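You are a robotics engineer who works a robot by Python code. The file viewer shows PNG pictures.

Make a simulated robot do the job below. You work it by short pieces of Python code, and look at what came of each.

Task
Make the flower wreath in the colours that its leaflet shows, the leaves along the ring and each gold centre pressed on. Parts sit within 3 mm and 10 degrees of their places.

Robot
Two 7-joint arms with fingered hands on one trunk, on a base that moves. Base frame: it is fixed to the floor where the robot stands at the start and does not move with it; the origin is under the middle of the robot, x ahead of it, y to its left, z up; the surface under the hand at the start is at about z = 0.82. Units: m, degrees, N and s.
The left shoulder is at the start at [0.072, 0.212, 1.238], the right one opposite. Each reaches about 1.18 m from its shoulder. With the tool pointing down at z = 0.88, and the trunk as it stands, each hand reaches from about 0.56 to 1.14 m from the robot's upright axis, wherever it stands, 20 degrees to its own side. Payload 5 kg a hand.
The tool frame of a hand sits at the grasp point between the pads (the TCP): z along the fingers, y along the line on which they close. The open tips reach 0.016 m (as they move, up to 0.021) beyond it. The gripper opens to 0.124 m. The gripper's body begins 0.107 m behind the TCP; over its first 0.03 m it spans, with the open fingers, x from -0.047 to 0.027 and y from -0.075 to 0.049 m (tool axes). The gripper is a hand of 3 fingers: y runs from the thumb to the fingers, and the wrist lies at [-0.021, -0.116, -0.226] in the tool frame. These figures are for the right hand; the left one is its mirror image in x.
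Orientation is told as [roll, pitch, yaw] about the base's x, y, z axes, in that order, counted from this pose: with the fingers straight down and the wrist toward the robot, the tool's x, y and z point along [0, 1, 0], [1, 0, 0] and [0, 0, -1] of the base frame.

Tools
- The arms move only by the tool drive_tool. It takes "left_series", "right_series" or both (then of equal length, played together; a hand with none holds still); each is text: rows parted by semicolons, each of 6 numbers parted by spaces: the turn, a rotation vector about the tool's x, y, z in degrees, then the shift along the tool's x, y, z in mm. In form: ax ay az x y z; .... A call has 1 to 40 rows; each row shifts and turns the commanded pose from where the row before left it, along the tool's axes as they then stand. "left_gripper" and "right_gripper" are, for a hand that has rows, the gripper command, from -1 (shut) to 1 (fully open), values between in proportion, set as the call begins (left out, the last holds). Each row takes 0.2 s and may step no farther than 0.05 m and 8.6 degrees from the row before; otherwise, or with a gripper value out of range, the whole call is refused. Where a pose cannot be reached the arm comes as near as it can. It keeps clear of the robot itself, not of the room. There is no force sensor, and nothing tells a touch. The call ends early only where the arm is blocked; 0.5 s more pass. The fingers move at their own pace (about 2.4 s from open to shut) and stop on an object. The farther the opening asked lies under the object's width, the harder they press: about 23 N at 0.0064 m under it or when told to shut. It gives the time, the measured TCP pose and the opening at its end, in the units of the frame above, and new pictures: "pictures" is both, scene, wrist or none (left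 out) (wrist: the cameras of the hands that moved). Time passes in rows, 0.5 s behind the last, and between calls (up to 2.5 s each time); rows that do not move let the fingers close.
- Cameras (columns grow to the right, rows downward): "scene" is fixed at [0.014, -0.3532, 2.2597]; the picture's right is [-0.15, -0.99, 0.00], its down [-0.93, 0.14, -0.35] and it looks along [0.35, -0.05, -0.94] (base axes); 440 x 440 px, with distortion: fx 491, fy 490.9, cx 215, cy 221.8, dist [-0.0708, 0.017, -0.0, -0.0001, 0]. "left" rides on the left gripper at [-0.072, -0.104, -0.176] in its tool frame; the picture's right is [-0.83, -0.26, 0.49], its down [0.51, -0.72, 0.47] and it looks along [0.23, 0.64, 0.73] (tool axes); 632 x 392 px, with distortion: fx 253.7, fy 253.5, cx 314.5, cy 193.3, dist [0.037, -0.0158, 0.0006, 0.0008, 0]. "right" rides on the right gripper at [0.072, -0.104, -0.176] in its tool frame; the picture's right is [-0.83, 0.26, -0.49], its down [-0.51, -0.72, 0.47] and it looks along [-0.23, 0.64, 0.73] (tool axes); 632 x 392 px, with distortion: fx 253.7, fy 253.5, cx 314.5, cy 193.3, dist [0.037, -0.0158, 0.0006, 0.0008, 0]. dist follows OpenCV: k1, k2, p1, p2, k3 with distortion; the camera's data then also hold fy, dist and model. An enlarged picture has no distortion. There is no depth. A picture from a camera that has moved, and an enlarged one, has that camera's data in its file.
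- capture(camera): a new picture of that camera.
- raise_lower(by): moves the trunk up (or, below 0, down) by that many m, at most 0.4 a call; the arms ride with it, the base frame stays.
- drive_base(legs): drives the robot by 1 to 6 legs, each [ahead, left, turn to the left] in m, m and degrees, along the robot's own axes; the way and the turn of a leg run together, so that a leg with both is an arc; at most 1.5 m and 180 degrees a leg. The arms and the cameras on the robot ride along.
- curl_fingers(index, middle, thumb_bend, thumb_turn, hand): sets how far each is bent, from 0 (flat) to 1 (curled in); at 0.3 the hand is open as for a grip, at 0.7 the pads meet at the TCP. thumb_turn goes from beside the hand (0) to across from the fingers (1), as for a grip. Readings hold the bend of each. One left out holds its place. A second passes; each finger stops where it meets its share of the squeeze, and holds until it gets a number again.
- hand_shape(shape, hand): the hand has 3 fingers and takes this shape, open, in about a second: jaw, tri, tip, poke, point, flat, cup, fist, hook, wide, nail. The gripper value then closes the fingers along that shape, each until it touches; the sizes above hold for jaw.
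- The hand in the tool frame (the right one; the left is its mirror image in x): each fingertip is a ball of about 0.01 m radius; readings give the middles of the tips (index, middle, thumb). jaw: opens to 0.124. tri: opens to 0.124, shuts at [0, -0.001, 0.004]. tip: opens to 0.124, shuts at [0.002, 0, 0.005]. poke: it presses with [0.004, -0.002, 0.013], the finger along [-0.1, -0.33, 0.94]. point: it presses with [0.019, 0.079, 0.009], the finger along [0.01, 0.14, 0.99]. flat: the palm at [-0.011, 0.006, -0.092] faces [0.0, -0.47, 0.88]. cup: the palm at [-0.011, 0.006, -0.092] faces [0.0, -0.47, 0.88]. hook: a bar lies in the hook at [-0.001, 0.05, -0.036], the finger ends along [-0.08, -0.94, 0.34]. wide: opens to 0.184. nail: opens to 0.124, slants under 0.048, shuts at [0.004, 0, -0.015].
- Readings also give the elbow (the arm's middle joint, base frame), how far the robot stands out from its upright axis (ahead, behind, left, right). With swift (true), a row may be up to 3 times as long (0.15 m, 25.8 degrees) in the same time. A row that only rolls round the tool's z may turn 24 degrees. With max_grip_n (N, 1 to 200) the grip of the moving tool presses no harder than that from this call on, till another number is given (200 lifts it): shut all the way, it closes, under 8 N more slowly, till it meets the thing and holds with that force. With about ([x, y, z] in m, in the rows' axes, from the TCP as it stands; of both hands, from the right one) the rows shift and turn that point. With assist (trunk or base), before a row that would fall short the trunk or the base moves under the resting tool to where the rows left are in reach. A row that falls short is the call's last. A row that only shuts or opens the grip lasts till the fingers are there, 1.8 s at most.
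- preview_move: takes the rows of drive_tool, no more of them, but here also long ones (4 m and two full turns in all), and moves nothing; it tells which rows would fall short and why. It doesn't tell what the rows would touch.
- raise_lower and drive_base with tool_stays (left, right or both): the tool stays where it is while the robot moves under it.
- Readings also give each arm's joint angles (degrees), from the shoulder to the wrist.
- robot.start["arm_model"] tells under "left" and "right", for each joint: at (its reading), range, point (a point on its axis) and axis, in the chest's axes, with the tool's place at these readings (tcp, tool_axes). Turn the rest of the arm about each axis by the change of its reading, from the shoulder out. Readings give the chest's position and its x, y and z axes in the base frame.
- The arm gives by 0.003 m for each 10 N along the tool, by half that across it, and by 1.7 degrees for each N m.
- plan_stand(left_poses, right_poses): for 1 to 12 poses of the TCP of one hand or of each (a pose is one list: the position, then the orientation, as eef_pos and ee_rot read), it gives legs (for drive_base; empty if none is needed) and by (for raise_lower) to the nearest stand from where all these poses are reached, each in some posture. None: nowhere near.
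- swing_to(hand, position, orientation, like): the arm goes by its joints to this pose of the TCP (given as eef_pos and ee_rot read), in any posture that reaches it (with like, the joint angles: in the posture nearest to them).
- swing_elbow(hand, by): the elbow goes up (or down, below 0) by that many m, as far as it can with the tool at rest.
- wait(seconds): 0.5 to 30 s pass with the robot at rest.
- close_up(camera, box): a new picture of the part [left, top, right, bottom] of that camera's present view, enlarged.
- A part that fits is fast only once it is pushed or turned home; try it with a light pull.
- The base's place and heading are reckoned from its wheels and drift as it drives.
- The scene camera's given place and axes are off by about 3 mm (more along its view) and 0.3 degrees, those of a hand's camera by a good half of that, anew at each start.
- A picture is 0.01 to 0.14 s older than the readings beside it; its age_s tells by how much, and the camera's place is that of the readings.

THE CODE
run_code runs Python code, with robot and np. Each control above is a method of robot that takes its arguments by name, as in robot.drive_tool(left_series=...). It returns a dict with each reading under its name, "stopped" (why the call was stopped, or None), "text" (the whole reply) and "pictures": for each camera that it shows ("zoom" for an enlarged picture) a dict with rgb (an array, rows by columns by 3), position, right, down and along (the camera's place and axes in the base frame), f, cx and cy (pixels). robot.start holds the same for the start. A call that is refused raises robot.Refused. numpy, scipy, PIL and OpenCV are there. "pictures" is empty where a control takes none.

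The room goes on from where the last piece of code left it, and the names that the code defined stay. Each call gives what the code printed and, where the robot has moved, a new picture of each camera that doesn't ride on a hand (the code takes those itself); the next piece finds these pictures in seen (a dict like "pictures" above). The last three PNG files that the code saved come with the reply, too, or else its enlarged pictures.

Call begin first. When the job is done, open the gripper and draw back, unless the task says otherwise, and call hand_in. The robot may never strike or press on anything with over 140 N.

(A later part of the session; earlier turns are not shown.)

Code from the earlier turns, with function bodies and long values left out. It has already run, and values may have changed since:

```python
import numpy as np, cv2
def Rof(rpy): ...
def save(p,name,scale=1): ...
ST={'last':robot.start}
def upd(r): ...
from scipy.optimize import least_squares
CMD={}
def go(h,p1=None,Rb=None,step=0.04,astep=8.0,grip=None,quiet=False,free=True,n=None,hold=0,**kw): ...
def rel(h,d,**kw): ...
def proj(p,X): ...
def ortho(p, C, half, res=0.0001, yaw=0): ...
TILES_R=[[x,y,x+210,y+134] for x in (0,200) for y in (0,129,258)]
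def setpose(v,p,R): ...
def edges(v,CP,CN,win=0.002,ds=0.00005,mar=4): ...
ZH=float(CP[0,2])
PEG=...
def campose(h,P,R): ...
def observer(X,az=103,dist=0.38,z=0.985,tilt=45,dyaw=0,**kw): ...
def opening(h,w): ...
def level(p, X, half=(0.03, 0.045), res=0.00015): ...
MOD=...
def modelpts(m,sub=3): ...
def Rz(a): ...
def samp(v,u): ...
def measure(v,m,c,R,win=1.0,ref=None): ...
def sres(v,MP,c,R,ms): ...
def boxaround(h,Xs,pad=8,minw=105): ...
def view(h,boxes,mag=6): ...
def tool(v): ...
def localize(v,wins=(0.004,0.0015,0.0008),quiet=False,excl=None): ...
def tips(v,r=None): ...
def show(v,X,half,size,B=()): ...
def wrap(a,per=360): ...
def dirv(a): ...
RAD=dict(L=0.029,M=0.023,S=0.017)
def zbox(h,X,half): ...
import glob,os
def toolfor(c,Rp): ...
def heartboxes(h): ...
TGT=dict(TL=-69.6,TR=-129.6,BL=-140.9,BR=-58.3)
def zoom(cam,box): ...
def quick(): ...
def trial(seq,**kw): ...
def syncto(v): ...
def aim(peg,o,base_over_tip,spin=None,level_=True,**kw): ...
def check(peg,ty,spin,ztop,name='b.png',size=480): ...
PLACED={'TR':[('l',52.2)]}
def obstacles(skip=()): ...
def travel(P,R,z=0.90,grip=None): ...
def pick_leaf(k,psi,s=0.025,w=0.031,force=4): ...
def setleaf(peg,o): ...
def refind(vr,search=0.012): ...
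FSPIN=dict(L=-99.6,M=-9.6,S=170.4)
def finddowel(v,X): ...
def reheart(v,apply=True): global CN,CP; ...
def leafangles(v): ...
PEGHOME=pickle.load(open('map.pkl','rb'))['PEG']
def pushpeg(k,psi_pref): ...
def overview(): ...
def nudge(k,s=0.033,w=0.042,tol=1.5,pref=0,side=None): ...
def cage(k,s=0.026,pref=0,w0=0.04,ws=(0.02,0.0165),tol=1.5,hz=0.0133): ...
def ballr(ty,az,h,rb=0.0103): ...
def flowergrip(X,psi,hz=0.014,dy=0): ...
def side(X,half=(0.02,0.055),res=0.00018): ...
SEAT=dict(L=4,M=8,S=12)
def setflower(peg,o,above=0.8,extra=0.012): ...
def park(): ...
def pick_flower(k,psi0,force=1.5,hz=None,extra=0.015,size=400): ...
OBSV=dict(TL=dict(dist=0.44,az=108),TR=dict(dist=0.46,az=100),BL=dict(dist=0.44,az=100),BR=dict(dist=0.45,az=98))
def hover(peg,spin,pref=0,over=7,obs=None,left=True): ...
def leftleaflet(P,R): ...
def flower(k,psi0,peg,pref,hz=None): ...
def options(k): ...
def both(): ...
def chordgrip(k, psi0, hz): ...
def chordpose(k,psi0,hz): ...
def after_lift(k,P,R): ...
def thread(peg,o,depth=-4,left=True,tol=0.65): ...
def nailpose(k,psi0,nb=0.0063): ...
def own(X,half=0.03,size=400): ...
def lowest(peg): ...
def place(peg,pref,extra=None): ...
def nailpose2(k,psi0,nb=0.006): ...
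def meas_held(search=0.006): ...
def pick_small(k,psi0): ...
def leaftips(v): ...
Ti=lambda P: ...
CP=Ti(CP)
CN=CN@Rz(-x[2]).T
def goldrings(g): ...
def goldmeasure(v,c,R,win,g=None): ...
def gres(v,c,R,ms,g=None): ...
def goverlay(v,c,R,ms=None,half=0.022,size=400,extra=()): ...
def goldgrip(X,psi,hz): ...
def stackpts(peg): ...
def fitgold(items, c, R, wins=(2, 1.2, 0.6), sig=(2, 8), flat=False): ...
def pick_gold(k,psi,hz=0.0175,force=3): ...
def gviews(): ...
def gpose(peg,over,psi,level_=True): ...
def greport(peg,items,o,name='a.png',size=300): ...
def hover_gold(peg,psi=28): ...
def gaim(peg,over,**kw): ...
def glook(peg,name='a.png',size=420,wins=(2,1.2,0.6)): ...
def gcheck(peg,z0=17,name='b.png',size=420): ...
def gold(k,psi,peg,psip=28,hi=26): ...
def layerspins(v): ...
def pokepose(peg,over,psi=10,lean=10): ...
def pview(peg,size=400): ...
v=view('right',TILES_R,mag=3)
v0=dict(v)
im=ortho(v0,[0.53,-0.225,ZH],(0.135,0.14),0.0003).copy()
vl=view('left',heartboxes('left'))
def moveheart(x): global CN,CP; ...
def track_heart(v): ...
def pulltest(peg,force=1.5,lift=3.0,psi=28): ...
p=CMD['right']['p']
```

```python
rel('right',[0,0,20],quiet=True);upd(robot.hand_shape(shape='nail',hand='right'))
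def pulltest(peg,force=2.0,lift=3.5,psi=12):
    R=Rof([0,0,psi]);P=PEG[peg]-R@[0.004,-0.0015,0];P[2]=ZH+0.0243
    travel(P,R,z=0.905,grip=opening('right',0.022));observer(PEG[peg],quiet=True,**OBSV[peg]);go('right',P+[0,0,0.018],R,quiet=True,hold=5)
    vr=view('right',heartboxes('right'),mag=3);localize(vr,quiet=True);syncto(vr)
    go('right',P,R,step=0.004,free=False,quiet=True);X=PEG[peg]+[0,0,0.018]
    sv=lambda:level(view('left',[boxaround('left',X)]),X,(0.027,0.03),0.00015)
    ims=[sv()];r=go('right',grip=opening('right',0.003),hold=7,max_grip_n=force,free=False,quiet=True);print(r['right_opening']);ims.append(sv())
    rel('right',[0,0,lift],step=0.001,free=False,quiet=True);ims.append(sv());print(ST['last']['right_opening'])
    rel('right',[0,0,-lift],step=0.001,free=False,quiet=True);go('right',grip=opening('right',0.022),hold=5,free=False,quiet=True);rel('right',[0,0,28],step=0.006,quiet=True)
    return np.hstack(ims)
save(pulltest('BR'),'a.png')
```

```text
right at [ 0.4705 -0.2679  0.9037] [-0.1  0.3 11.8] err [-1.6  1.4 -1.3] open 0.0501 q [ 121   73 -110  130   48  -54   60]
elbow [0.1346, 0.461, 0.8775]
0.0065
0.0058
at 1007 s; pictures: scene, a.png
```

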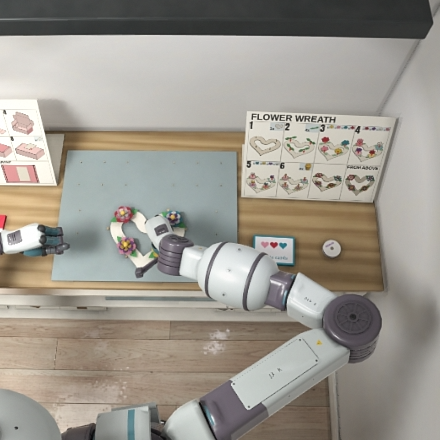

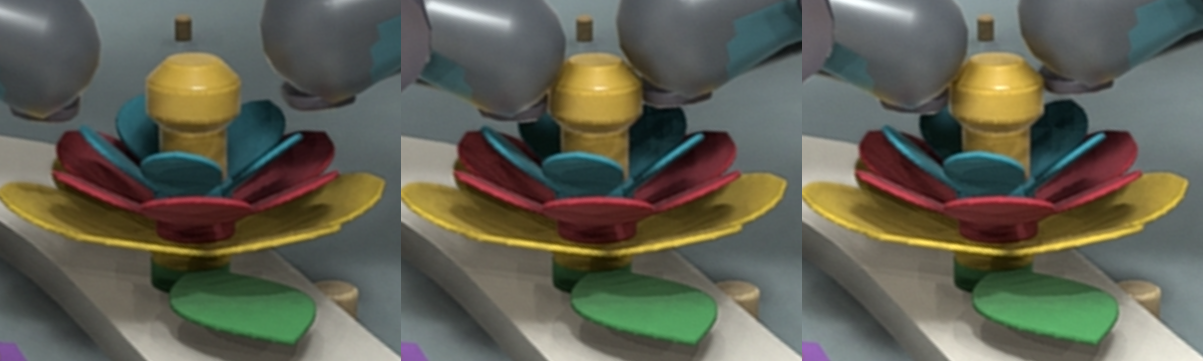

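```python
go('right',CMD['right']['p']+[0,-0.025,0.01],quiet=True)
o=gcheck('BR',16,size=560)
v=view('right',heartboxes('right')+[zbox('right',PEG['BR']+[0,0,0.02],0.035)]);localize(v);layerspins(v)
```

```text
BR base [ 0.25  0.01 16.72] top [-0.03 -0.11 34.72] gap over the seat 0.72 tilt 0.9 [36, 38] [0.06, 0.07]
loc right 163 shift [ 0.51 -1.1   0.    0.08 -0.06  0.03] res 0.020 px
TL ['L -1.4 (145) off 0.3', 'M -1.4 (193) off 0.5', 'S -4.4 (158) off 0.4']
TR ['L 0.4 (4) off 0.0', 'M 0.4 (5) off 0.0', 'S -0.9 (8) off 0.0']
BL ['L -0.8 (171) off 0.3', 'M 0.1 (202) off 0.3', 'S 5.2 (195) off 0.6']
BR ['L -2.0 (180) off 0.3', 'M -7.5 (211) off 0.5', 'S -9.4 (199) off 0.2']
at 1007 s; pictures: scene, b.png
```

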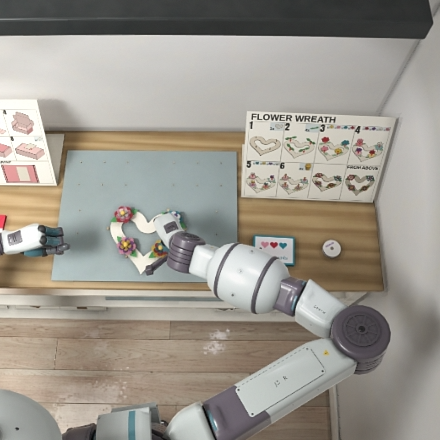

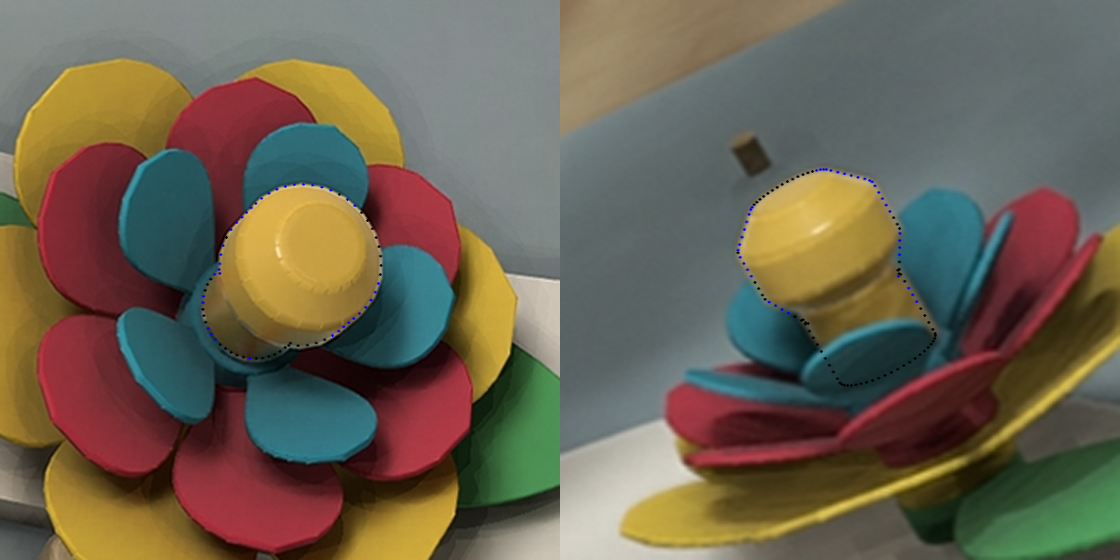

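```python
def inspect(peg,name='b.png',size=400):
    p=CMD['right']['p'];go('right',[p[0],p[1],max(p[2],0.905)],quiet=True);park()
    R=Rof([0,0,12]);P=PEG[peg]-R@[0.03,0,0];P[2]=0.895;travel(P,R,z=0.905);observer(PEG[peg],quiet=True,**OBSV[peg]);go('right',P,R,quiet=True)
    o=gcheck(peg,16.2,name=name,size=size);return o
o=inspect('TR','a.png')
v=view('right',heartboxes('right')+[zbox('right',PEG['TR']+[0,0,0.02],0.035)]);localize(v);layerspins(v)
o=inspect('TL','b.png')
```

```text
right at [ 0.5658 -0.3409  0.9042] [ 0.   0.2 12. ] err [-0.2  2.2 -0.8] open 0.0212 q [ 120   71 -109  114   59  -46   44]
elbow [0.1894, 0.4037, 0.8878]
TR base [ 0.26  0.21 16.68] top [-0.12 -0.26 34.67] gap over the seat 0.68 tilt 1.9 [33, 46] [0.08, 0.04]
loc right 165 shift [-0.05 -0.8   0.04 -0.02 -0.13 -0.04] res 0.041 px
TL ['L -1.1 (141) off 0.3', 'M -1.2 (201) off 0.5', 'S -4.5 (178) off 0.4']
TR ['L 1.2 (185) off 0.3', 'M 1.3 (208) off 0.4', 'S -5.2 (189) off 0.4']
BL ['L -0.7 (149) off 0.2', 'M 0.2 (198) off 0.2', 'S 5.2 (194) off 0.5']
BR ['L -1.9 (173) off 0.4', 'M -7.5 (219) off 0.5', 'S -9.4 (200) off 0.1']
right at [ 0.6045 -0.193   0.9052] [-0.1  0.1 11.9] err [0.5 0.9 0.2] open 0.0212 q [ 118   54 -106  112   52  -53   60]
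elbow [0.1398, 0.4768, 0.8954]
TL base [ 0.57 -0.17 15.72] top [ 0.24 -0.25 33.71] gap over the seat -0.28 tilt 1.1 [36, 43] [0.08, 0.05]
at 1021 s; pictures: scene, a.png, b.png
```

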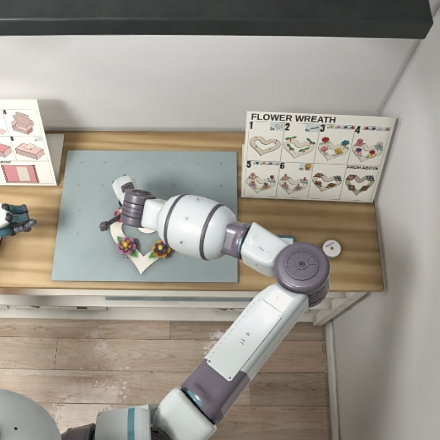

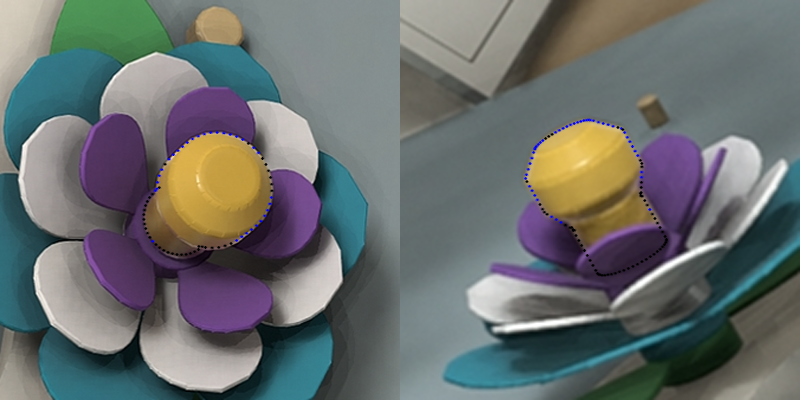

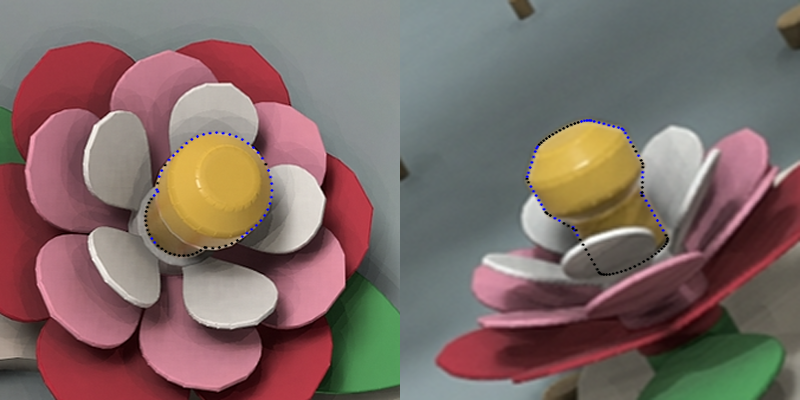

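```python
rel('right',[0,0,15],quiet=True);upd(robot.hand_shape(shape='poke',hand='right'));r=upd(robot.wait(seconds=1.5));POKE=np.array(r['right_fingertips'][0]);print(POKE)
def press(peg,depth=-6.0,drag=True,psi=10):
    P,R=pokepose(peg,4,psi,18);travel(P,R,z=0.905);observer(PEG[peg],quiet=True,**OBSV[peg]);go('right',P+[0,0,0.006],R,quiet=True,step=0.007);go('right',P,R,step=0.004,quiet=True)
    vr,vl,B,im0=pview(peg,300);syncto(vr);e=(B[0]-PEG[peg])*1000;print('ball',e.round(1))
    if np.hypot(*e[:2])>2.5: print('CHECK');save(im0,'a.png');return
    P,R=pokepose(peg,depth,psi,18);P=P+dirv(psi)*0.001-np.r_[e[:2],0]*0.0005;go('right',P,R,step=0.0012,free=False,hold=5,quiet=True)
    vr,vl,B,im1=pview(peg,300);print('ball',((B[0]-PEG[peg])*1000).round(1),'lag',((tool(vr)[0]-P)*1000).round(1))
    P=P+[0,0,(-3.0-depth)*1e-3];go('right',P,R,step=0.0015,free=False,quiet=True)
    if drag: P=P+(PEGHOME[peg]-PEG[peg]);go('right',P,R,step=0.0012,free=False,quiet=True)
    go('right',P+[0,0,0.008],R,step=0.002,free=False,quiet=True);rel('right',[0,0,20],step=0.01,quiet=True);save(np.hstack([im0,im1]),'a.png')
def survey():
    park();travel([0.55,-0.32,0.93],Rof([0,0,15]),z=0.905);v=view('right',TILES_R,mag=3);track_heart(v);return v
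press('TL');v=survey()
```

```text
[0.0047 0.0011 0.0038]
right at [ 0.5951 -0.1684  0.9057] [  0.4 -18.1  10.1] err [-1.3  1.2  0.7] open 0.0001 q [ 110   58 -102  122   20  -54   82]
elbow [0.1392, 0.4803, 0.8933]
ball [ 0.1  0.  47.1]
ball [ 0.  -0.8 42.1] lag [-0.9  0.1  4.5]
right at [ 0.5476 -0.3209  0.9315] [-0.2 -0.3 15.2] err [-2.4 -0.9  1.5] open 0.0001 q [ 123   72 -107  118   62  -48   42]
ring moved [0.44 2.44 0.85] 186
loc right 186 shift [-0.44 -0.23  0.24  0.08 -0.19 -0.04] res 0.035 px
{'TL': array([ 3.5, -3.7]), 'TR': array([-6.8, -1.6]), 'BL': array([3.2, 3.2]), 'BR': array([-3.8,  4.7])}
at 1040 s; pictures: scene, a.png
```

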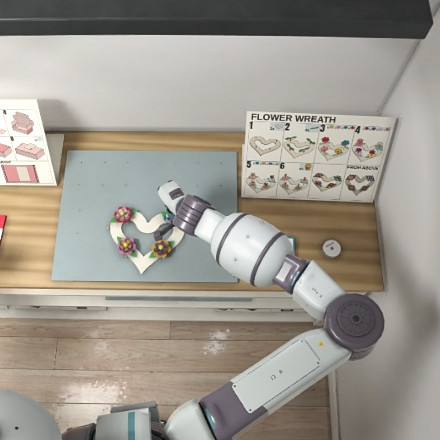

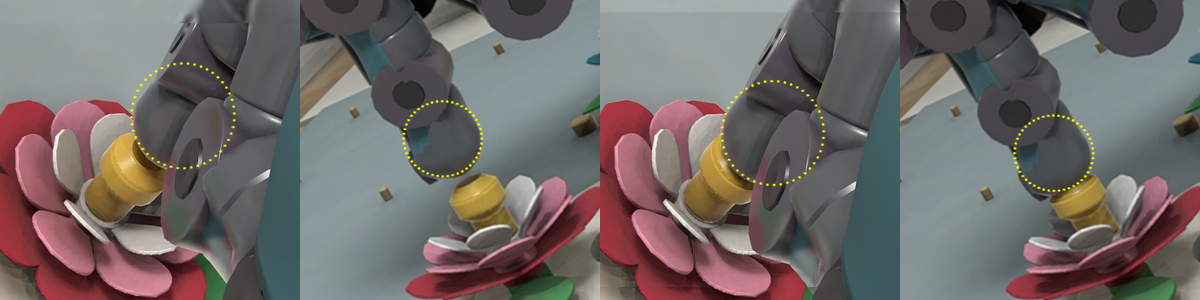

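```python
press('BL');os.replace('a.png','b.png');v=survey();press('BR');v=survey();leaftips(v);layerspins(v)
```

```text
right at [ 0.4956 -0.1674  0.9062] [  0.  -17.6   9.8] err [ 1.4 -0.6  1.2] open 0.0001 q [ 110   63 -105  136   15  -63   86]
elbow [0.1084, 0.4999, 0.897]
ball [ 1.4  0.9 47.3]
ball [ 0.2 -0.2 43.1] lag [-0.4  1.3  4.9]
right at [ 0.5502 -0.3189  0.9296] [ 0.3 -0.1 15.1] err [ 0.2  1.1 -0.4] open 0.0001 q [ 123   72 -109  117   62  -47   42]
ring moved [-0.89 -1.5   0.65] 184
loc right 184 shift [-0.11 -0.35 -1.29  0.3  -0.17 -0.01] res 0.035 px
{'TL': array([ 1.9, -4.5]), 'TR': array([-6.7, -2.8]), 'BL': array([1.6, 1.3]), 'BR': array([-4.3,  2.5])}
right at [ 0.4691 -0.2708  0.9051] [ -0.2 -18.1  10.1] err [0.1 0.6 0.1] open 0.0001 q [ 108   79 -106  136   14  -49   80]
elbow [0.1347, 0.4606, 0.8749]
ball [ 0.5  1.1 48.9]
ball [ 0.6 -2.4 43.4] lag [-0.4 -0.3  5.6]
right at [ 0.5504 -0.321   0.9307] [-0.1  0.1 14.9] err [ 0.4 -1.   0.7] open 0.0001 q [ 125   72 -109  117   62  -48   42]
ring moved [0.96 0.51 0.73] 186
loc right 185 shift [-0.11 -0.17 -0.14  0.09 -0.07 -0.01] res 0.036 px
{'TL': array([ 2.1, -3.2]), 'TR': array([-4.6, -1.9]), 'BL': array([1.8, 1.4]), 'BR': array([-2.8,  2.3])}
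leaf errors {'TL': (np.float64(0.4), 47), 'TR': (np.float64(1.1), 43), 'BL': (np.float64(-0.2), 44), 'BR': (np.float64(-1.1), 48)}
TL ['L -1.4 (177) off 0.6', 'M -1.3 (210) off 0.5', 'S -4.3 (187) off 0.6']
TR ['L 1.0 (180) off 0.5', 'M 1.0 (203) off 0.5', 'S -6.7 (181) off 0.5']
BL ['L -1.2 (182) off 0.2', 'M -0.2 (230) off 0.2', 'S 4.9 (200) off 0.3']
BR ['L -1.9 (188) off 0.3', 'M -7.4 (230) off 0.6', 'S -9.3 (200) off 0.3']
at 1070 s; pictures: scene, b.png, a.png
```

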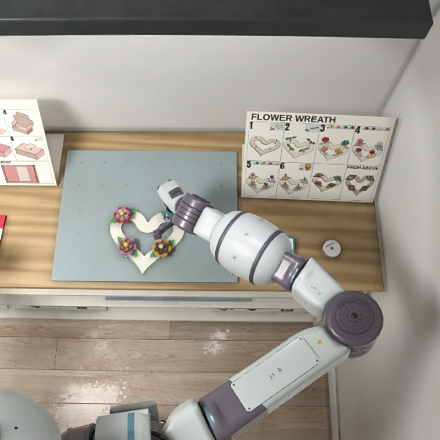

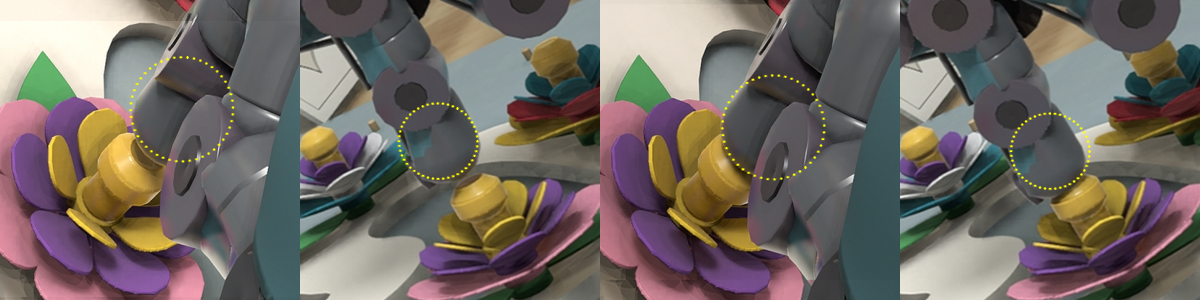

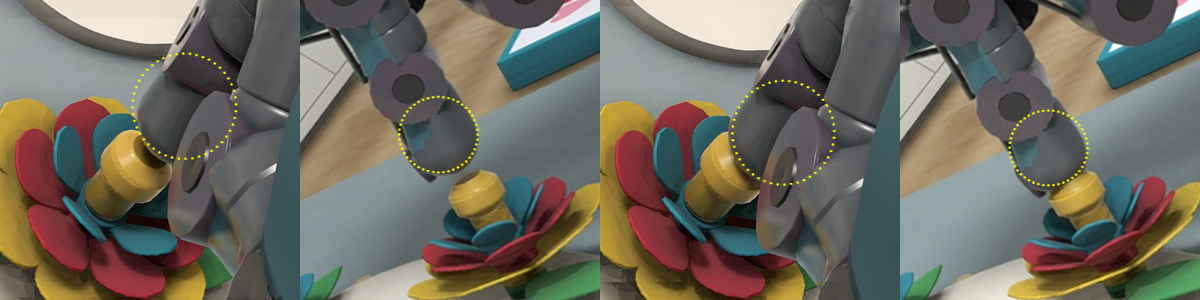

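```python
import inspect as _insp
v=survey(); leaftips(v); layerspins(v)
C=np.mean([PEG[k] for k in PEG],axis=0)
save(ortho(v,C+[0,0,0.015],0.14,0.0003),'a.png')
print(PEG)
```

```text
right at [ 0.5499 -0.321   0.9306] [-0.2  0.1 14.9] err [-0.1 -1.   0.6] open 0.0001 q [ 124   72 -109  117   62  -48   42]
ring moved [0.57 0.67 0.17] 188
loc right 187 shift [-0.07  0.26 -0.36 -0.07 -0.08 -0.01] res 0.035 px
{'TL': array([ 2.5, -2.3]), 'TR': array([-3.8, -1.1]), 'BL': array([2.2, 1.9]), 'BR': array([-2.1,  2.8])}
leaf errors {'TL': (np.float64(0.3), 47), 'TR': (np.float64(1.1), 42), 'BL': (np.float64(-0.2), 43), 'BR': (np.float64(-1.1), 48)}
TL ['L -1.4 (174) off 0.6', 'M -1.3 (209) off 0.5', 'S -4.3 (185) off 0.6']
TR ['L 1.0 (181) off 0.5', 'M 1.0 (205) off 0.5', 'S -6.7 (180) off 0.5']
BL ['L -1.2 (182) off 0.1', 'M -0.2 (228) off 0.2', 'S 4.9 (200) off 0.3']
BR ['L -1.9 (187) off 0.2', 'M -7.4 (230) off 0.5', 'S -9.3 (200) off 0.3']
{'TL': array([ 0.5962, -0.1597,  0.8332]), 'TR': array([ 0.5645, -0.3103,  0.8332]), 'BL': array([ 0.4945, -0.1631,  0.8332]), 'BR': array([ 0.4726, -0.2661,  0.8332])}
at 1071 s; pictures: scene, a.png
```

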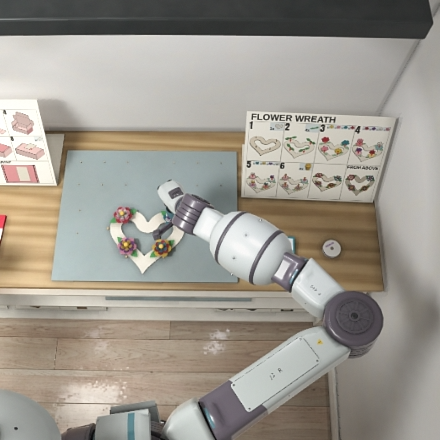

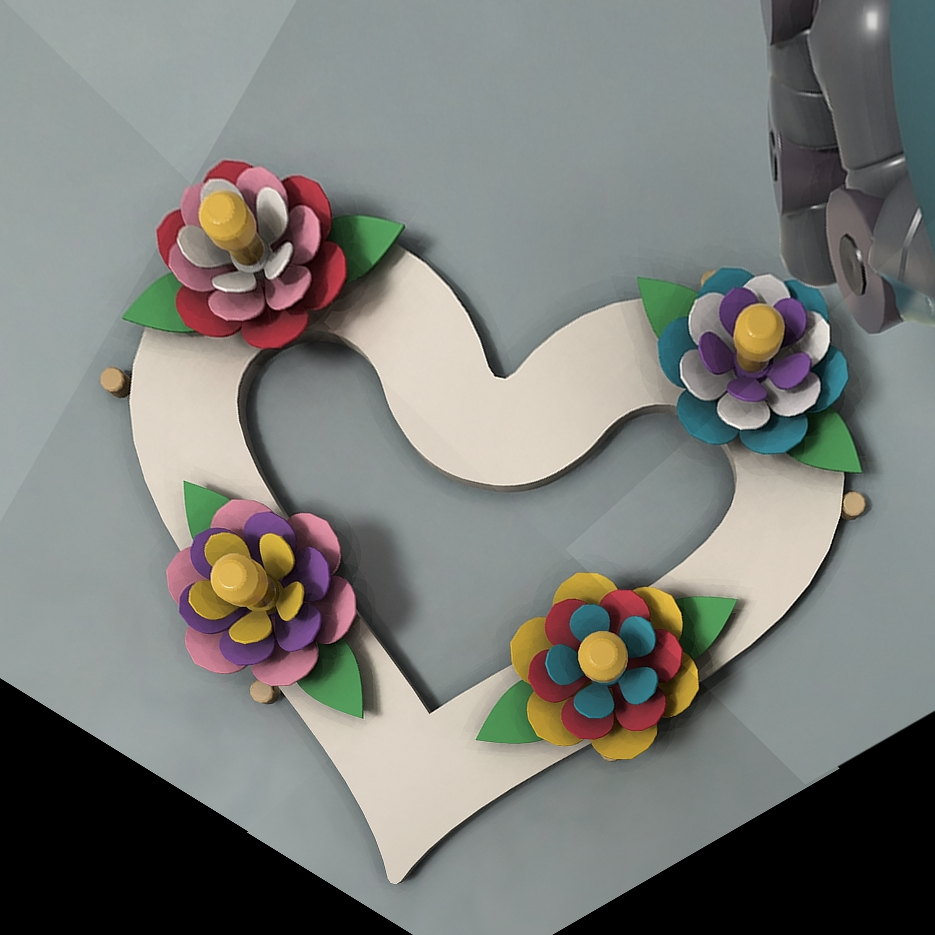

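```python
r=upd(robot.hand_shape(shape='nail',hand='right'));print(r['right_opening'])
go('right',grip=opening('right',0.03),hold=5)
o=inspect('TL',name='a.png')
o=inspect('BL',name='b.png')
```

```text
0.1129
right at [ 0.55   -0.3209  0.9305] [-0.2  0.1 14.8] err [-0.1 -1.   0.6] open 0.0313 q [ 124   72 -109  117   62  -48   43]
right at [ 0.6016 -0.1909  0.9056] [-0.2  0.1 11.9] err [-0.8 -1.9  0.6] open 0.0303 q [ 120   54 -107  113   52  -54   61]
elbow [0.1346, 0.4829, 0.8995]
TL base [ 0.33  0.02 16.71] top [ 0.01 -0.09 34.71] gap over the seat 0.71 tilt 1.1 [33, 43] [0.08, 0.05]
right at [ 0.4996 -0.1937  0.9059] [-0.1  0.1 12.2] err [-1.2 -1.3  0.9] open 0.0303 q [ 120   62 -108  128   46  -58   68]
elbow [0.1097, 0.5003, 0.8971]
BL base [-0.04  0.22 16.69] top [-0.2  -0.22 34.68] gap over the seat 0.69 tilt 1.5 [10, 35] [0.12, 0.09]
at 1086 s; pictures: scene, a.png, b.png
```

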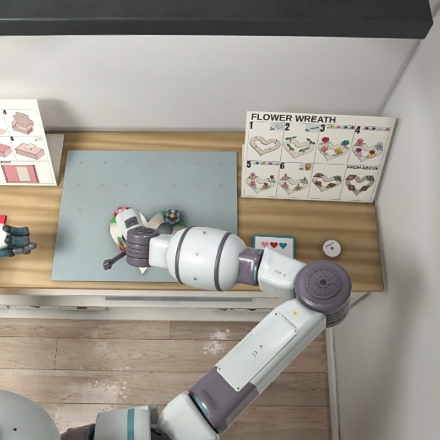

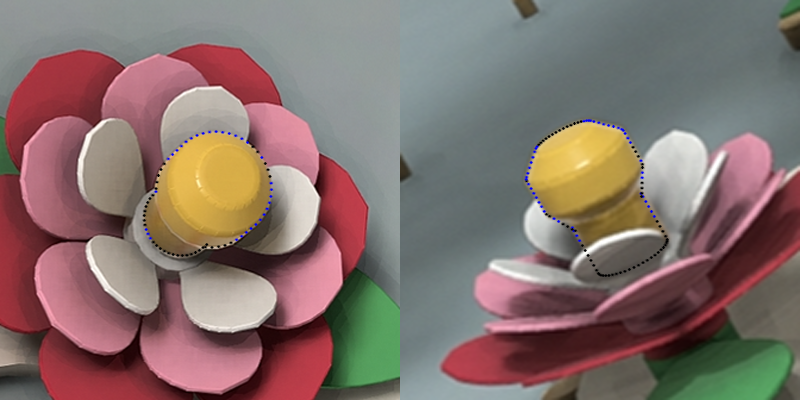

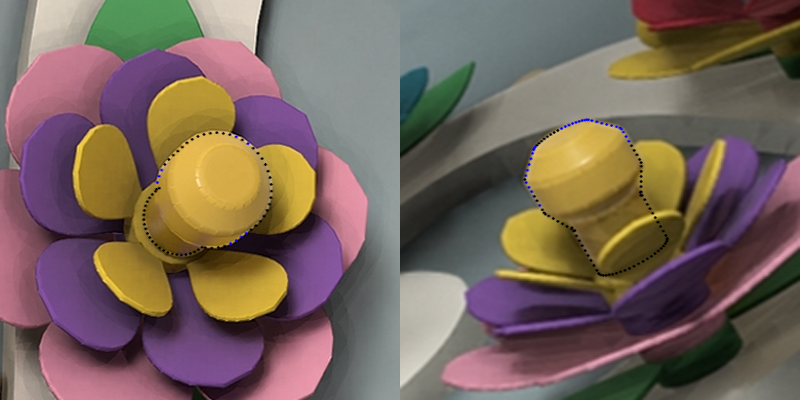

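```python
print(POKE if 'POKE' in globals() else None)
print({k:(MOD[k]['n'] if 'n' in MOD[k] else None) for k in MOD}, SEAT, RAD)
print(MOD['S'].keys()); print(PLACED['BR'],PLACED['TR'])
print([ (k,np.shape(x)) for k,x in enumerate(modelpts(MOD['S']))])
```

```text
[0.0047 0.0011 0.0038]
{'L': 6, 'M': 6, 'S': 5, 'l': 2} {'L': 4, 'M': 8, 'S': 12} {'L': 0.029, 'M': 0.023, 'S': 0.017}
dict_keys(['n', 'al', 'z0', 'th', 'out'])
[('l', np.float64(-61.709667758933804)), ('L', np.float64(17.935530947433033)), ('M', np.float64(47.933671677333365)), ('S', np.float64(26.132402990370863)), ('g', np.float64(-2.0021320491031807))] [('l', np.float64(49.361336399460676)), ('L', np.float64(18.40074316337506)), ('M', np.float64(-11.5281677080891)), ('S', np.float64(101.34228806990599)), ('g', np.float64(-2.0021320491031807))]
[(0, (5, 54, 3)), (1, (5, 54, 3)), (2, (5, 54, 3)), (3, (5, 54, 3))]
at 1086 s; pictures: none, as the robot has not moved
```

```python
p=CMD['right']['p'];go('right',[p[0],p[1],0.925],quiet=True)
r=upd(robot.hand_shape(shape='poke',hand='right'));print(r['right_fingertips'])
P,R=pokepose('BR',14,10,18);travel(P,R,z=0.915);observer(PEG['BR'],quiet=True,**OBSV['BR']);go('right',P,R,quiet=True,step=0.007)
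vr,vl,B,im=pview('BR',500);syncto(vr);print((B-PEG['BR'])*1000)
save(im,'a.png')
def spins(v,k,wins=(2,1.2,0.6),upd_=True):
    out={}
    for j,ty in((1,'L'),(2,'M'),(3,'S')):
        X=PEG[k]+[0,0,(SEAT[ty]+4)*1e-3];sp=PLACED[k][j][1];MP=modelpts(MOD[ty]);rr=np.linalg.norm(MP[0].reshape(-1,3)[:,:2],axis=1)
        Q=MP[0][:,26]*0.88;ref=np.median(samp(v,proj(v,Q@Rz(sp).T+X))[0],0)
        for win in wins:
            ms=measure(v,MOD[ty],X,Rz(sp),win,ref);ms['ok']&=rr>0.75*RAD[ty]
            if ms['ok'].sum()<10: break
            x=least_squares(lambda x:np.r_[sres(v,MP,X+np.r_[x[1:3],0]*1e-3,Rz(x[0]),ms),x[1:3]*0.5],[sp,0,0],loss='cauchy',f_scale=1).x;sp=x[0];X=X+np.r_[x[1:3],0]*1e-3
        if upd_ and ms['ok'].sum()>30: PLACED[k][j]=(ty,sp)
        out[ty]=(round(float(wrap(sp-FSPIN[ty],360/MOD[ty]['n'])),1),int(ms['ok'].sum()),round(float(sp),1))
    return out
print(spins(vr,'BR'))
save(level(view('left',[boxaround('left',PEG['BR']+[0,0,0.05])]),PEG['BR']+[0,0,0.05],(0.05,0.06),0.00015),'b.png')
```

```text
[[0.0042, 0.007, 0.006], [-0.0131, -0.004, -0.0508], [0.0142, -0.0008, -0.0439]]
right at [ 0.4713 -0.2715  0.9135] [  0.4 -17.9   9.9] err [ 0.1 -0.4 -1.5] open 0.0004 q [ 113   79 -109  137   16  -49   79]
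elbow [0.1383, 0.4633, 0.8817]
[[ -0.3464   0.3348  56.9486]
 [-20.3274 -21.1173 113.1185]
 [-21.9542   0.5355 106.2687]]
{'L': (-1.9, 156, 16.1), 'M': (-7.4, 195, 40.7), 'S': (-9.3, 153, 20.9)}
at 1092 s; pictures: scene, a.png, b.png
```

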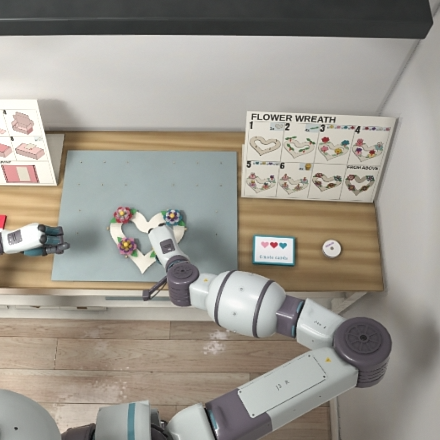

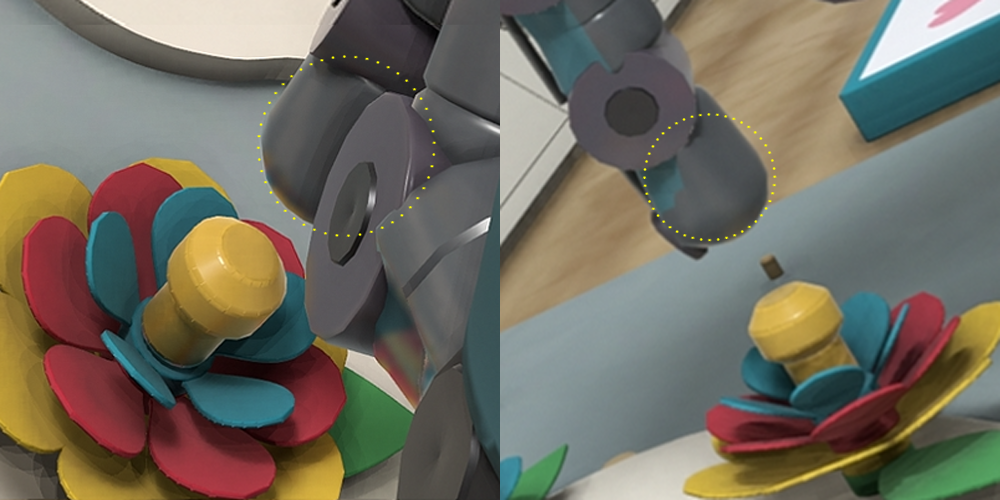

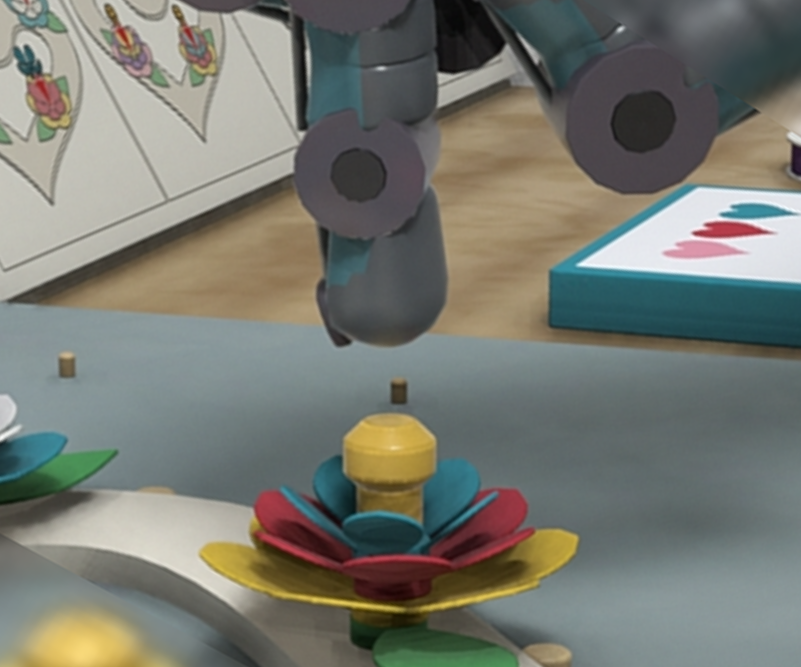

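```python
def lpts(k,ty,sp):
    Pt=modelpts(MOD[ty],sub=6)[0];pts=np.vstack([(Pt*f+(1-f)*Pt.mean(1,keepdims=True)).reshape(-1,3) for f in(1,0.8,0.5)])
    return (pts@Rz(sp).T+[0,0,SEAT[ty]*1e-3+0.004])*1000
RB=10.3
def clear(k,b):
    out={}
    for ty,sp in PLACED[k][1:4]:
        Q=lpts(k,ty,sp);d=np.linalg.norm(Q-b,axis=1);i=d.argmin();n=(Q[i]-b)/d[i];t=np.cross([0,0,1.],Q[i]);t/=np.linalg.norm(t)
        out[ty]=(round(float(d[i]-RB),1),round(float(n@t),2),round(float(n[2]),2))
    out['g']=round(float(np.hypot(*b[:2])-RB-7.7),1)
    return out
for z in(30,31,32,33):
  for r in(19,20,21,22,23,24):
    print(z,r,[ (az,clear('BR',dirv(az)*r+[0,0,z])['S']) for az in(-15,-5,5)],clear('BR',dirv(-10)*r+[0,0,z])['M'][0],clear('BR',dirv(-10)*r+[0,0,z])['g'])
```

```text
30 19 [(-15, (-1.3, 0.65, -0.71)), (-5, (-2.8, 0.49, -0.8)), (5, (-4.0, 0.27, -0.87))] 0.2 1.0
30 20 [(-15, (-0.8, 0.67, -0.66)), (-5, (-2.4, 0.52, -0.74)), (5, (-3.5, 0.26, -0.81))] -0.1 2.0
30 21 [(-15, (-0.2, 0.67, -0.62)), (-5, (-1.8, 0.51, -0.69)), (5, (-3.0, 0.25, -0.75))] -0.2 3.0
30 22 [(-15, (0.4, 0.66, -0.59)), (-5, (-1.1, 0.53, -0.63)), (5, (-2.3, 0.24, -0.68))] -0.3 4.0
30 23 [(-15, (1.1, 0.65, -0.55)), (-5, (-0.4, 0.55, -0.57)), (5, (-1.5, 0.23, -0.63))] -0.3 5.0
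30 24 [(-15, (1.8, 0.64, -0.52)), (-5, (0.3, 0.53, -0.53)), (5, (-0.8, 0.26, -0.57))] -0.2 6.0
31 19 [(-15, (-0.5, 0.63, -0.75)), (-5, (-2.0, 0.51, -0.81)), (5, (-3.1, 0.27, -0.9))] 1.2 1.0
31 20 [(-15, (-0.1, 0.63, -0.71)), (-5, (-1.6, 0.54, -0.76)), (5, (-2.7, 0.27, -0.85))] 0.9 2.0
31 21 [(-15, (0.4, 0.63, -0.68)), (-5, (-1.1, 0.53, -0.72)), (5, (-2.2, 0.26, -0.79))] 0.7 3.0
31 22 [(-15, (1.0, 0.62, -0.64)), (-5, (-0.5, 0.53, -0.68)), (5, (-1.6, 0.26, -0.74))] 0.7 4.0
31 23 [(-15, (1.7, 0.62, -0.61)), (-5, (0.2, 0.51, -0.63)), (5, (-0.9, 0.25, -0.68))] 0.7 5.0
31 24 [(-15, (2.4, 0.61, -0.58)), (-5, (0.9, 0.5, -0.59)), (5, (-0.2, 0.27, -0.63))] 0.8 6.0
32 19 [(-15, (0.2, 0.58, -0.79)), (-5, (-1.2, 0.49, -0.84)), (5, (-2.2, 0.27, -0.91))] 2.1 1.0
32 20 [(-15, (0.7, 0.59, -0.76)), (-5, (-0.8, 0.49, -0.8)), (5, (-1.9, 0.27, -0.87))] 1.9 2.0
32 21 [(-15, (1.1, 0.59, -0.72)), (-5, (-0.3, 0.49, -0.77)), (5, (-1.4, 0.27, -0.83))] 1.7 3.0
32 22 [(-15, (1.7, 0.61, -0.68)), (-5, (0.2, 0.49, -0.73)), (5, (-0.8, 0.27, -0.78))] 1.7 4.0
32 23 [(-15, (2.3, 0.61, -0.65)), (-5, (0.8, 0.48, -0.69)), (5, (-0.2, 0.26, -0.73))] 1.7 5.0
32 24 [(-15, (3.0, 0.6, -0.61)), (-5, (1.5, 0.48, -0.65)), (5, (0.5, 0.29, -0.68))] 1.8 6.0
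33 19 [(-15, (1.0, 0.56, -0.81)), (-5, (-0.4, 0.45, -0.87)), (5, (-1.3, 0.27, -0.93))] 3.1 1.0
33 20 [(-15, (1.4, 0.57, -0.78)), (-5, (-0.0, 0.45, -0.84)), (5, (-1.0, 0.28, -0.89))] 2.9 2.0
33 21 [(-15, (1.9, 0.58, -0.75)), (-5, (0.4, 0.46, -0.8)), (5, (-0.5, 0.28, -0.85))] 2.7 3.0
33 22 [(-15, (2.4, 0.58, -0.72)), (-5, (1.0, 0.46, -0.77)), (5, (-0.0, 0.28, -0.81))] 2.6 4.0
33 23 [(-15, (3.0, 0.58, -0.69)), (-5, (1.5, 0.46, -0.73)), (5, (0.6, 0.27, -0.77))] 2.7 5.0
33 24 [(-15, (3.6, 0.58, -0.66)), (-5, (2.2, 0.45, -0.69)), (5, (1.2, 0.3, -0.72))] 2.7 6.0
at 1092 s; pictures: none, as the robot has not moved
```

```python
RP=CMD['right']['R'].copy()
def ballto(k,b,step=0.004,free=False):
    # b: wanted ball centre (mm, from the peg's foot); uses the last measured offset of ball from the commanded pose
    P=PEG[k]+np.array(b)*1e-3-BOFF[0]
    return go('right',P,RP,step=step,free=free,quiet=True)
def bmeas(k,left=False):
    X=PEG[k]+[0,0,0.02]
    vr=view('right',heartboxes('right')+[zbox('right',X,0.04)]);localize(vr,quiet=True);B=tips(vr);b=(B[0]-PEG[k])*1000
    s=spins(vr,k,wins=(3,2,1.2,0.6));print('ball r %.1f az %.1f z %.1f'%(np.hypot(*b[:2]),np.degrees(np.arctan2(b[1],b[0])),b[2]),{t:s[t][:2] for t in s},clear(k,b))
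    return vr,b,s
vr,b,s=bmeas('BR');BOFF=[PEG['BR']+b*1e-3-CMD['right']['p']];print(BOFF)
ballto('BR',dirv(-15)*22+[0,0,57],step=0.01);ballto('BR',dirv(-15)*22+[0,0,38],step=0.005)
vr,b,s=bmeas('BR')
vl=view('left',[boxaround('left',PEG['BR']+[0,0,0.03])]);save(np.hstack([show(vr,PEG['BR']+[0.01,0,0.025],0.04,500,tips(vr)[:1]),cv2.resize(level(vl,PEG['BR']+[0,0,0.03],(0.04,0.04),0.00016),(500,500))]),'a.png')
```

```text
ball r 0.5 az 140.6 z 57.0 {'L': (-1.9, 157), 'M': (-7.4, 197), 'S': (-9.4, 160)} {'L': (38.0, 0.0, -0.95), 'M': (32.4, 0.0, -0.89), 'S': (25.5, 0.01, -0.89), 'g': -17.5}
[array([ 0.0011,  0.0049, -0.0038])]
ball r 22.3 az -15.4 z 39.1 {'L': (-1.9, 163), 'M': (-7.4, 195), 'S': (-9.2, 174)} {'L': (15.3, -0.15, -0.97), 'M': (8.4, -0.07, -1.0), 'S': (7.3, -0.5, -0.83), 'g': 4.3}
at 1094 s; pictures: scene, a.png
```

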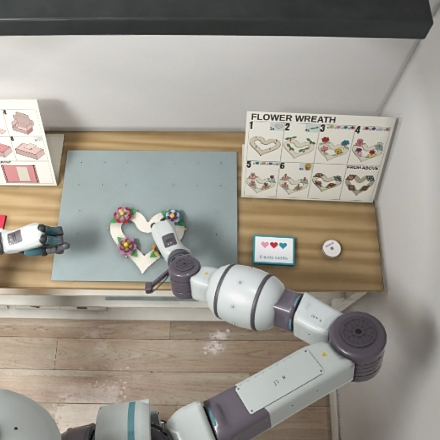

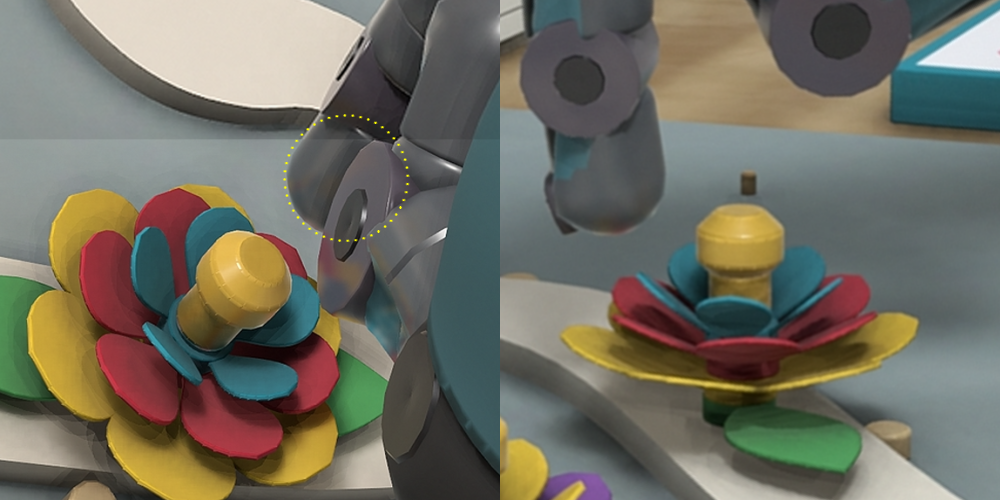

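```python
BOFF=[PEG['BR']+b*1e-3-CMD['right']['p']]
ballto('BR',dirv(-15)*21+[0,0,31.6],step=0.002);vr,b,s=bmeas('BR')
az=-15
for it in range(8):
    if s['S'][0]>-2.5: break
    az+=3;ballto('BR',dirv(az)*21+[0,0,31.6],step=0.001);vr,b,s=bmeas('BR')
vl=view('left',[boxaround('left',PEG['BR']+[0,0,0.03])]);save(np.hstack([show(vr,PEG['BR']+[0.01,0,0.025],0.04,500,tips(vr)[:1]),cv2.resize(level(vl,PEG['BR']+[0,0,0.03],(0.04,0.04),0.00016),(500,500))]),'a.png')
```

```text
ball r 20.1 az -11.9 z 30.7 {'L': (-2.0, 143), 'M': (-7.5, 165), 'S': (-8.3, 84)} {'L': (7.7, 0.11, -0.95), 'M': (0.5, -0.08, -0.97), 'S': (-0.6, 0.59, -0.72), 'g': 2.1}
ball r 20.1 az -11.7 z 31.0 {'L': (-2.0, 146), 'M': (-7.5, 161), 'S': (-8.0, 80)} {'L': (7.9, 0.11, -0.95), 'M': (0.8, -0.08, -0.97), 'S': (-0.4, 0.58, -0.73), 'g': 2.1}
ball r 20.2 az -8.9 z 31.0 {'L': (-1.9, 148), 'M': (-7.4, 158), 'S': (-7.3, 74)} {'L': (7.8, 0.08, -0.95), 'M': (0.9, -0.1, -0.98), 'S': (-0.7, 0.56, -0.74), 'g': 2.2}
ball r 20.4 az -3.3 z 31.0 {'L': (-1.3, 132), 'M': (-5.4, 162), 'S': (-4.1, 105)} {'L': (7.5, 0.1, -0.96), 'M': (1.0, -0.15, -0.98), 'S': (-0.9, 0.49, -0.76), 'g': 2.4}
ball r 20.3 az -3.2 z 31.0 {'L': (-1.3, 129), 'M': (-5.3, 158), 'S': (-3.4, 132)} {'L': (7.5, 0.09, -0.95), 'M': (1.0, -0.15, -0.98), 'S': (-0.9, 0.51, -0.76), 'g': 2.3}
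ball r 20.7 az 2.3 z 31.0 {'L': (-0.9, 138), 'M': (-4.0, 154), 'S': (-1.3, 136)} {'L': (7.3, 0.06, -0.95), 'M': (1.3, -0.19, -0.98), 'S': (-1.2, 0.53, -0.74), 'g': 2.7}
at 1098 s; pictures: scene, a.png
```

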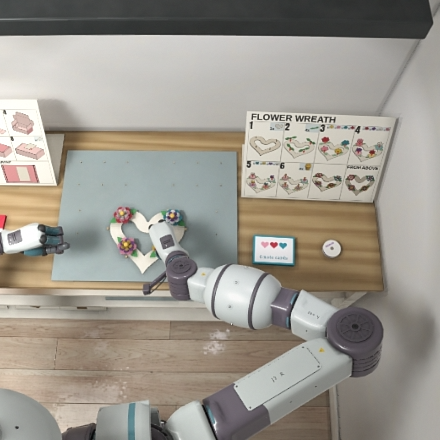

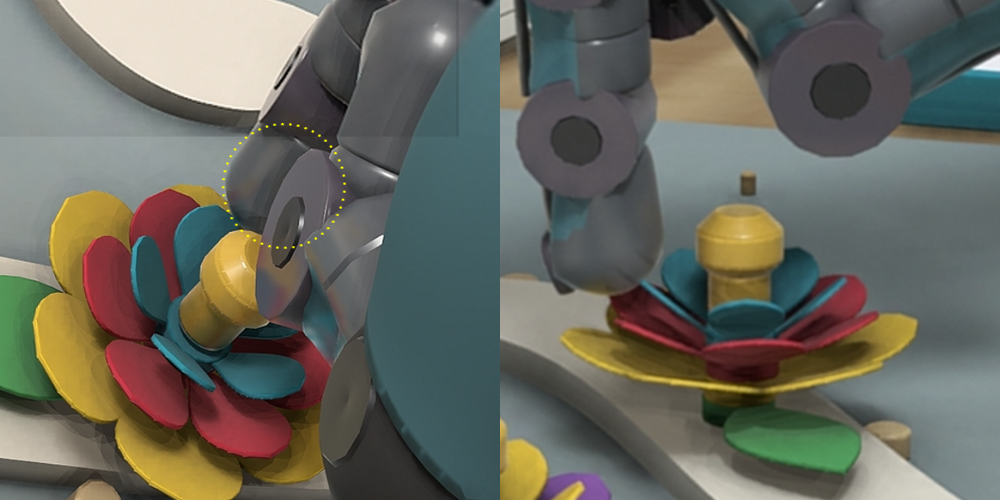

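```python
az+=3;ballto('BR',dirv(az)*21+[0,0,31.6],step=0.001);vr,b,s=bmeas('BR')
ballto('BR',dirv(az-2)*23+[0,0,35],step=0.001);ballto('BR',dirv(az-2)*24+[0,0,58],step=0.008);vr,b,s=bmeas('BR')
v=survey(); leaftips(v)
for k in PEG: print(k,spins(v,k,wins=(3,2,1.2,0.6)))
print(PLACED['TR'])
```

```text
ball r 20.9 az 5.2 z 31.1 {'L': (-0.1, 133), 'M': (-3.1, 144), 'S': (1.3, 68)} {'L': (7.2, 0.05, -0.95), 'M': (1.5, -0.22, -0.97), 'S': (-1.0, 0.52, -0.73), 'g': 2.9}
ball r 23.2 az 3.5 z 57.4 {'L': (0.2, 180), 'M': (-3.1, 210), 'S': (2.3, 186)} {'L': (32.4, 0.07, -0.99), 'M': (27.3, -0.13, -0.99), 'S': (23.8, 0.25, -0.96), 'g': 5.2}
right at [ 0.5511 -0.3186  0.9315] [ 0.3  0.3 15.1] err [1.1 1.4 1.5] open 0.0004 q [ 126   71 -111  117   63  -47   42]
ring moved [-0.47 -2.   -0.11] 185
loc right 185 shift [-0.01 -0.52  0.39  0.18  0.04  0.01] res 0.037 px
{'TL': array([ 2.1, -4.4]), 'TR': array([-4.5, -3.2]), 'BL': array([1.9, 0. ]), 'BR': array([-2.6,  0.9])}
leaf errors {'TL': (np.float64(0.4), 47), 'TR': (np.float64(1.1), 43), 'BL': (np.float64(-0.2), 44), 'BR': (np.float64(-1.1), 48)}
TL {'L': (-1.4, 177, -43.5), 'M': (-1.3, 209, 46.6), 'S': (-4.2, 188, -46.1)}
TR {'L': (1.0, 181, 18.9), 'M': (1.0, 205, -11.1), 'S': (-6.7, 183, 95.5)}
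BL {'L': (-1.1, 183, 16.8), 'M': (-0.2, 229, -12.3), 'S': (4.9, 200, 35.0)}
BR {'L': (0.1, 184, 18.0), 'M': (-3.1, 235, 44.8), 'S': (2.4, 200, 32.5)}
[('l', np.float64(49.248271191269176)), ('L', np.float64(18.88914521444033)), ('M', np.float64(-11.053883812819775)), ('S', np.float64(95.45868862295484)), ('g', np.float64(-2.1151972572946787))]
at 1105 s; pictures: scene, 2518_zoom.png, 2519_zoom.png, 2520_zoom.png
```

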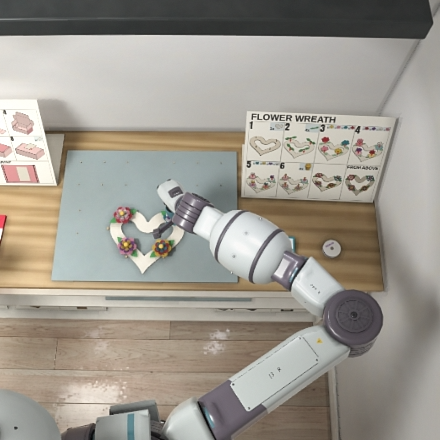

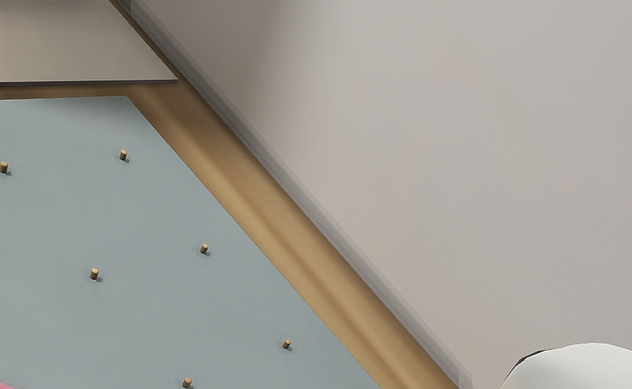

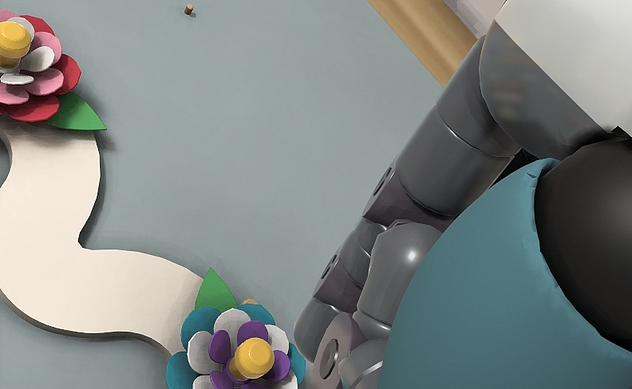

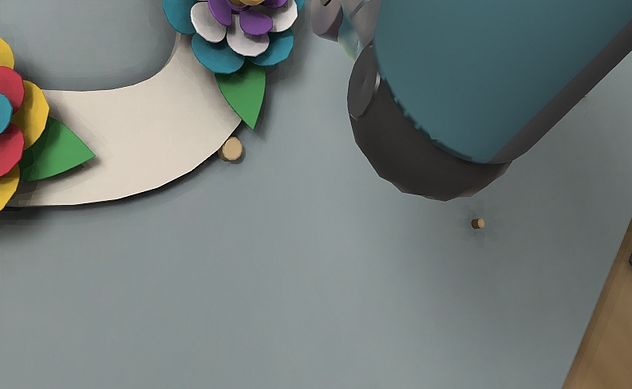

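```python
k='TR'
P,R=pokepose(k,14,10,18);travel(P,R,z=0.915);go('right',P,R,quiet=True,step=0.007);RP=R.copy()
vr,b,s=bmeas(k);syncto(vr);BOFF=[PEG[k]+b*1e-3-CMD['right']['p']];print(BOFF)
ballto(k,dirv(-13)*22+[0,0,57],step=0.01);ballto(k,dirv(-13)*22+[0,0,38],step=0.005)
vr,b,s=bmeas(k);BOFF=[PEG[k]+b*1e-3-CMD['right']['p']];print(BOFF)
save(show(vr,PEG[k]+[0.01,0,0.025],0.04,500,tips(vr)[:1]),'a.png')
```

```text
right at [ 0.5624 -0.3171  0.9162] [ -0.3 -17.8  10. ] err [-0.1  0.3  1.2] open 0.0004 q [ 118   76 -110  123   25  -40   72]
ball r 2.7 az -157.9 z 56.8 {'L': (1.4, 154), 'M': (1.0, 189), 'S': (-6.4, 168)} {'L': (37.2, 0.01, -0.96), 'M': (31.3, 0.03, -0.91), 'S': (24.6, -0.04, -0.91), 'g': -15.3}
[array([-0.0003,  0.004 , -0.004 ])]
ball r 23.0 az -15.1 z 37.4 {'L': (1.5, 164), 'M': (1.2, 201), 'S': (-6.2, 181)} {'L': (13.3, -0.16, -0.97), 'M': (6.7, 0.09, -1.0), 'S': (5.9, -0.5, -0.8), 'g': 5.0}
[array([ 0.0005,  0.0029, -0.0046])]
at 1109 s; pictures: scene, a.png
```

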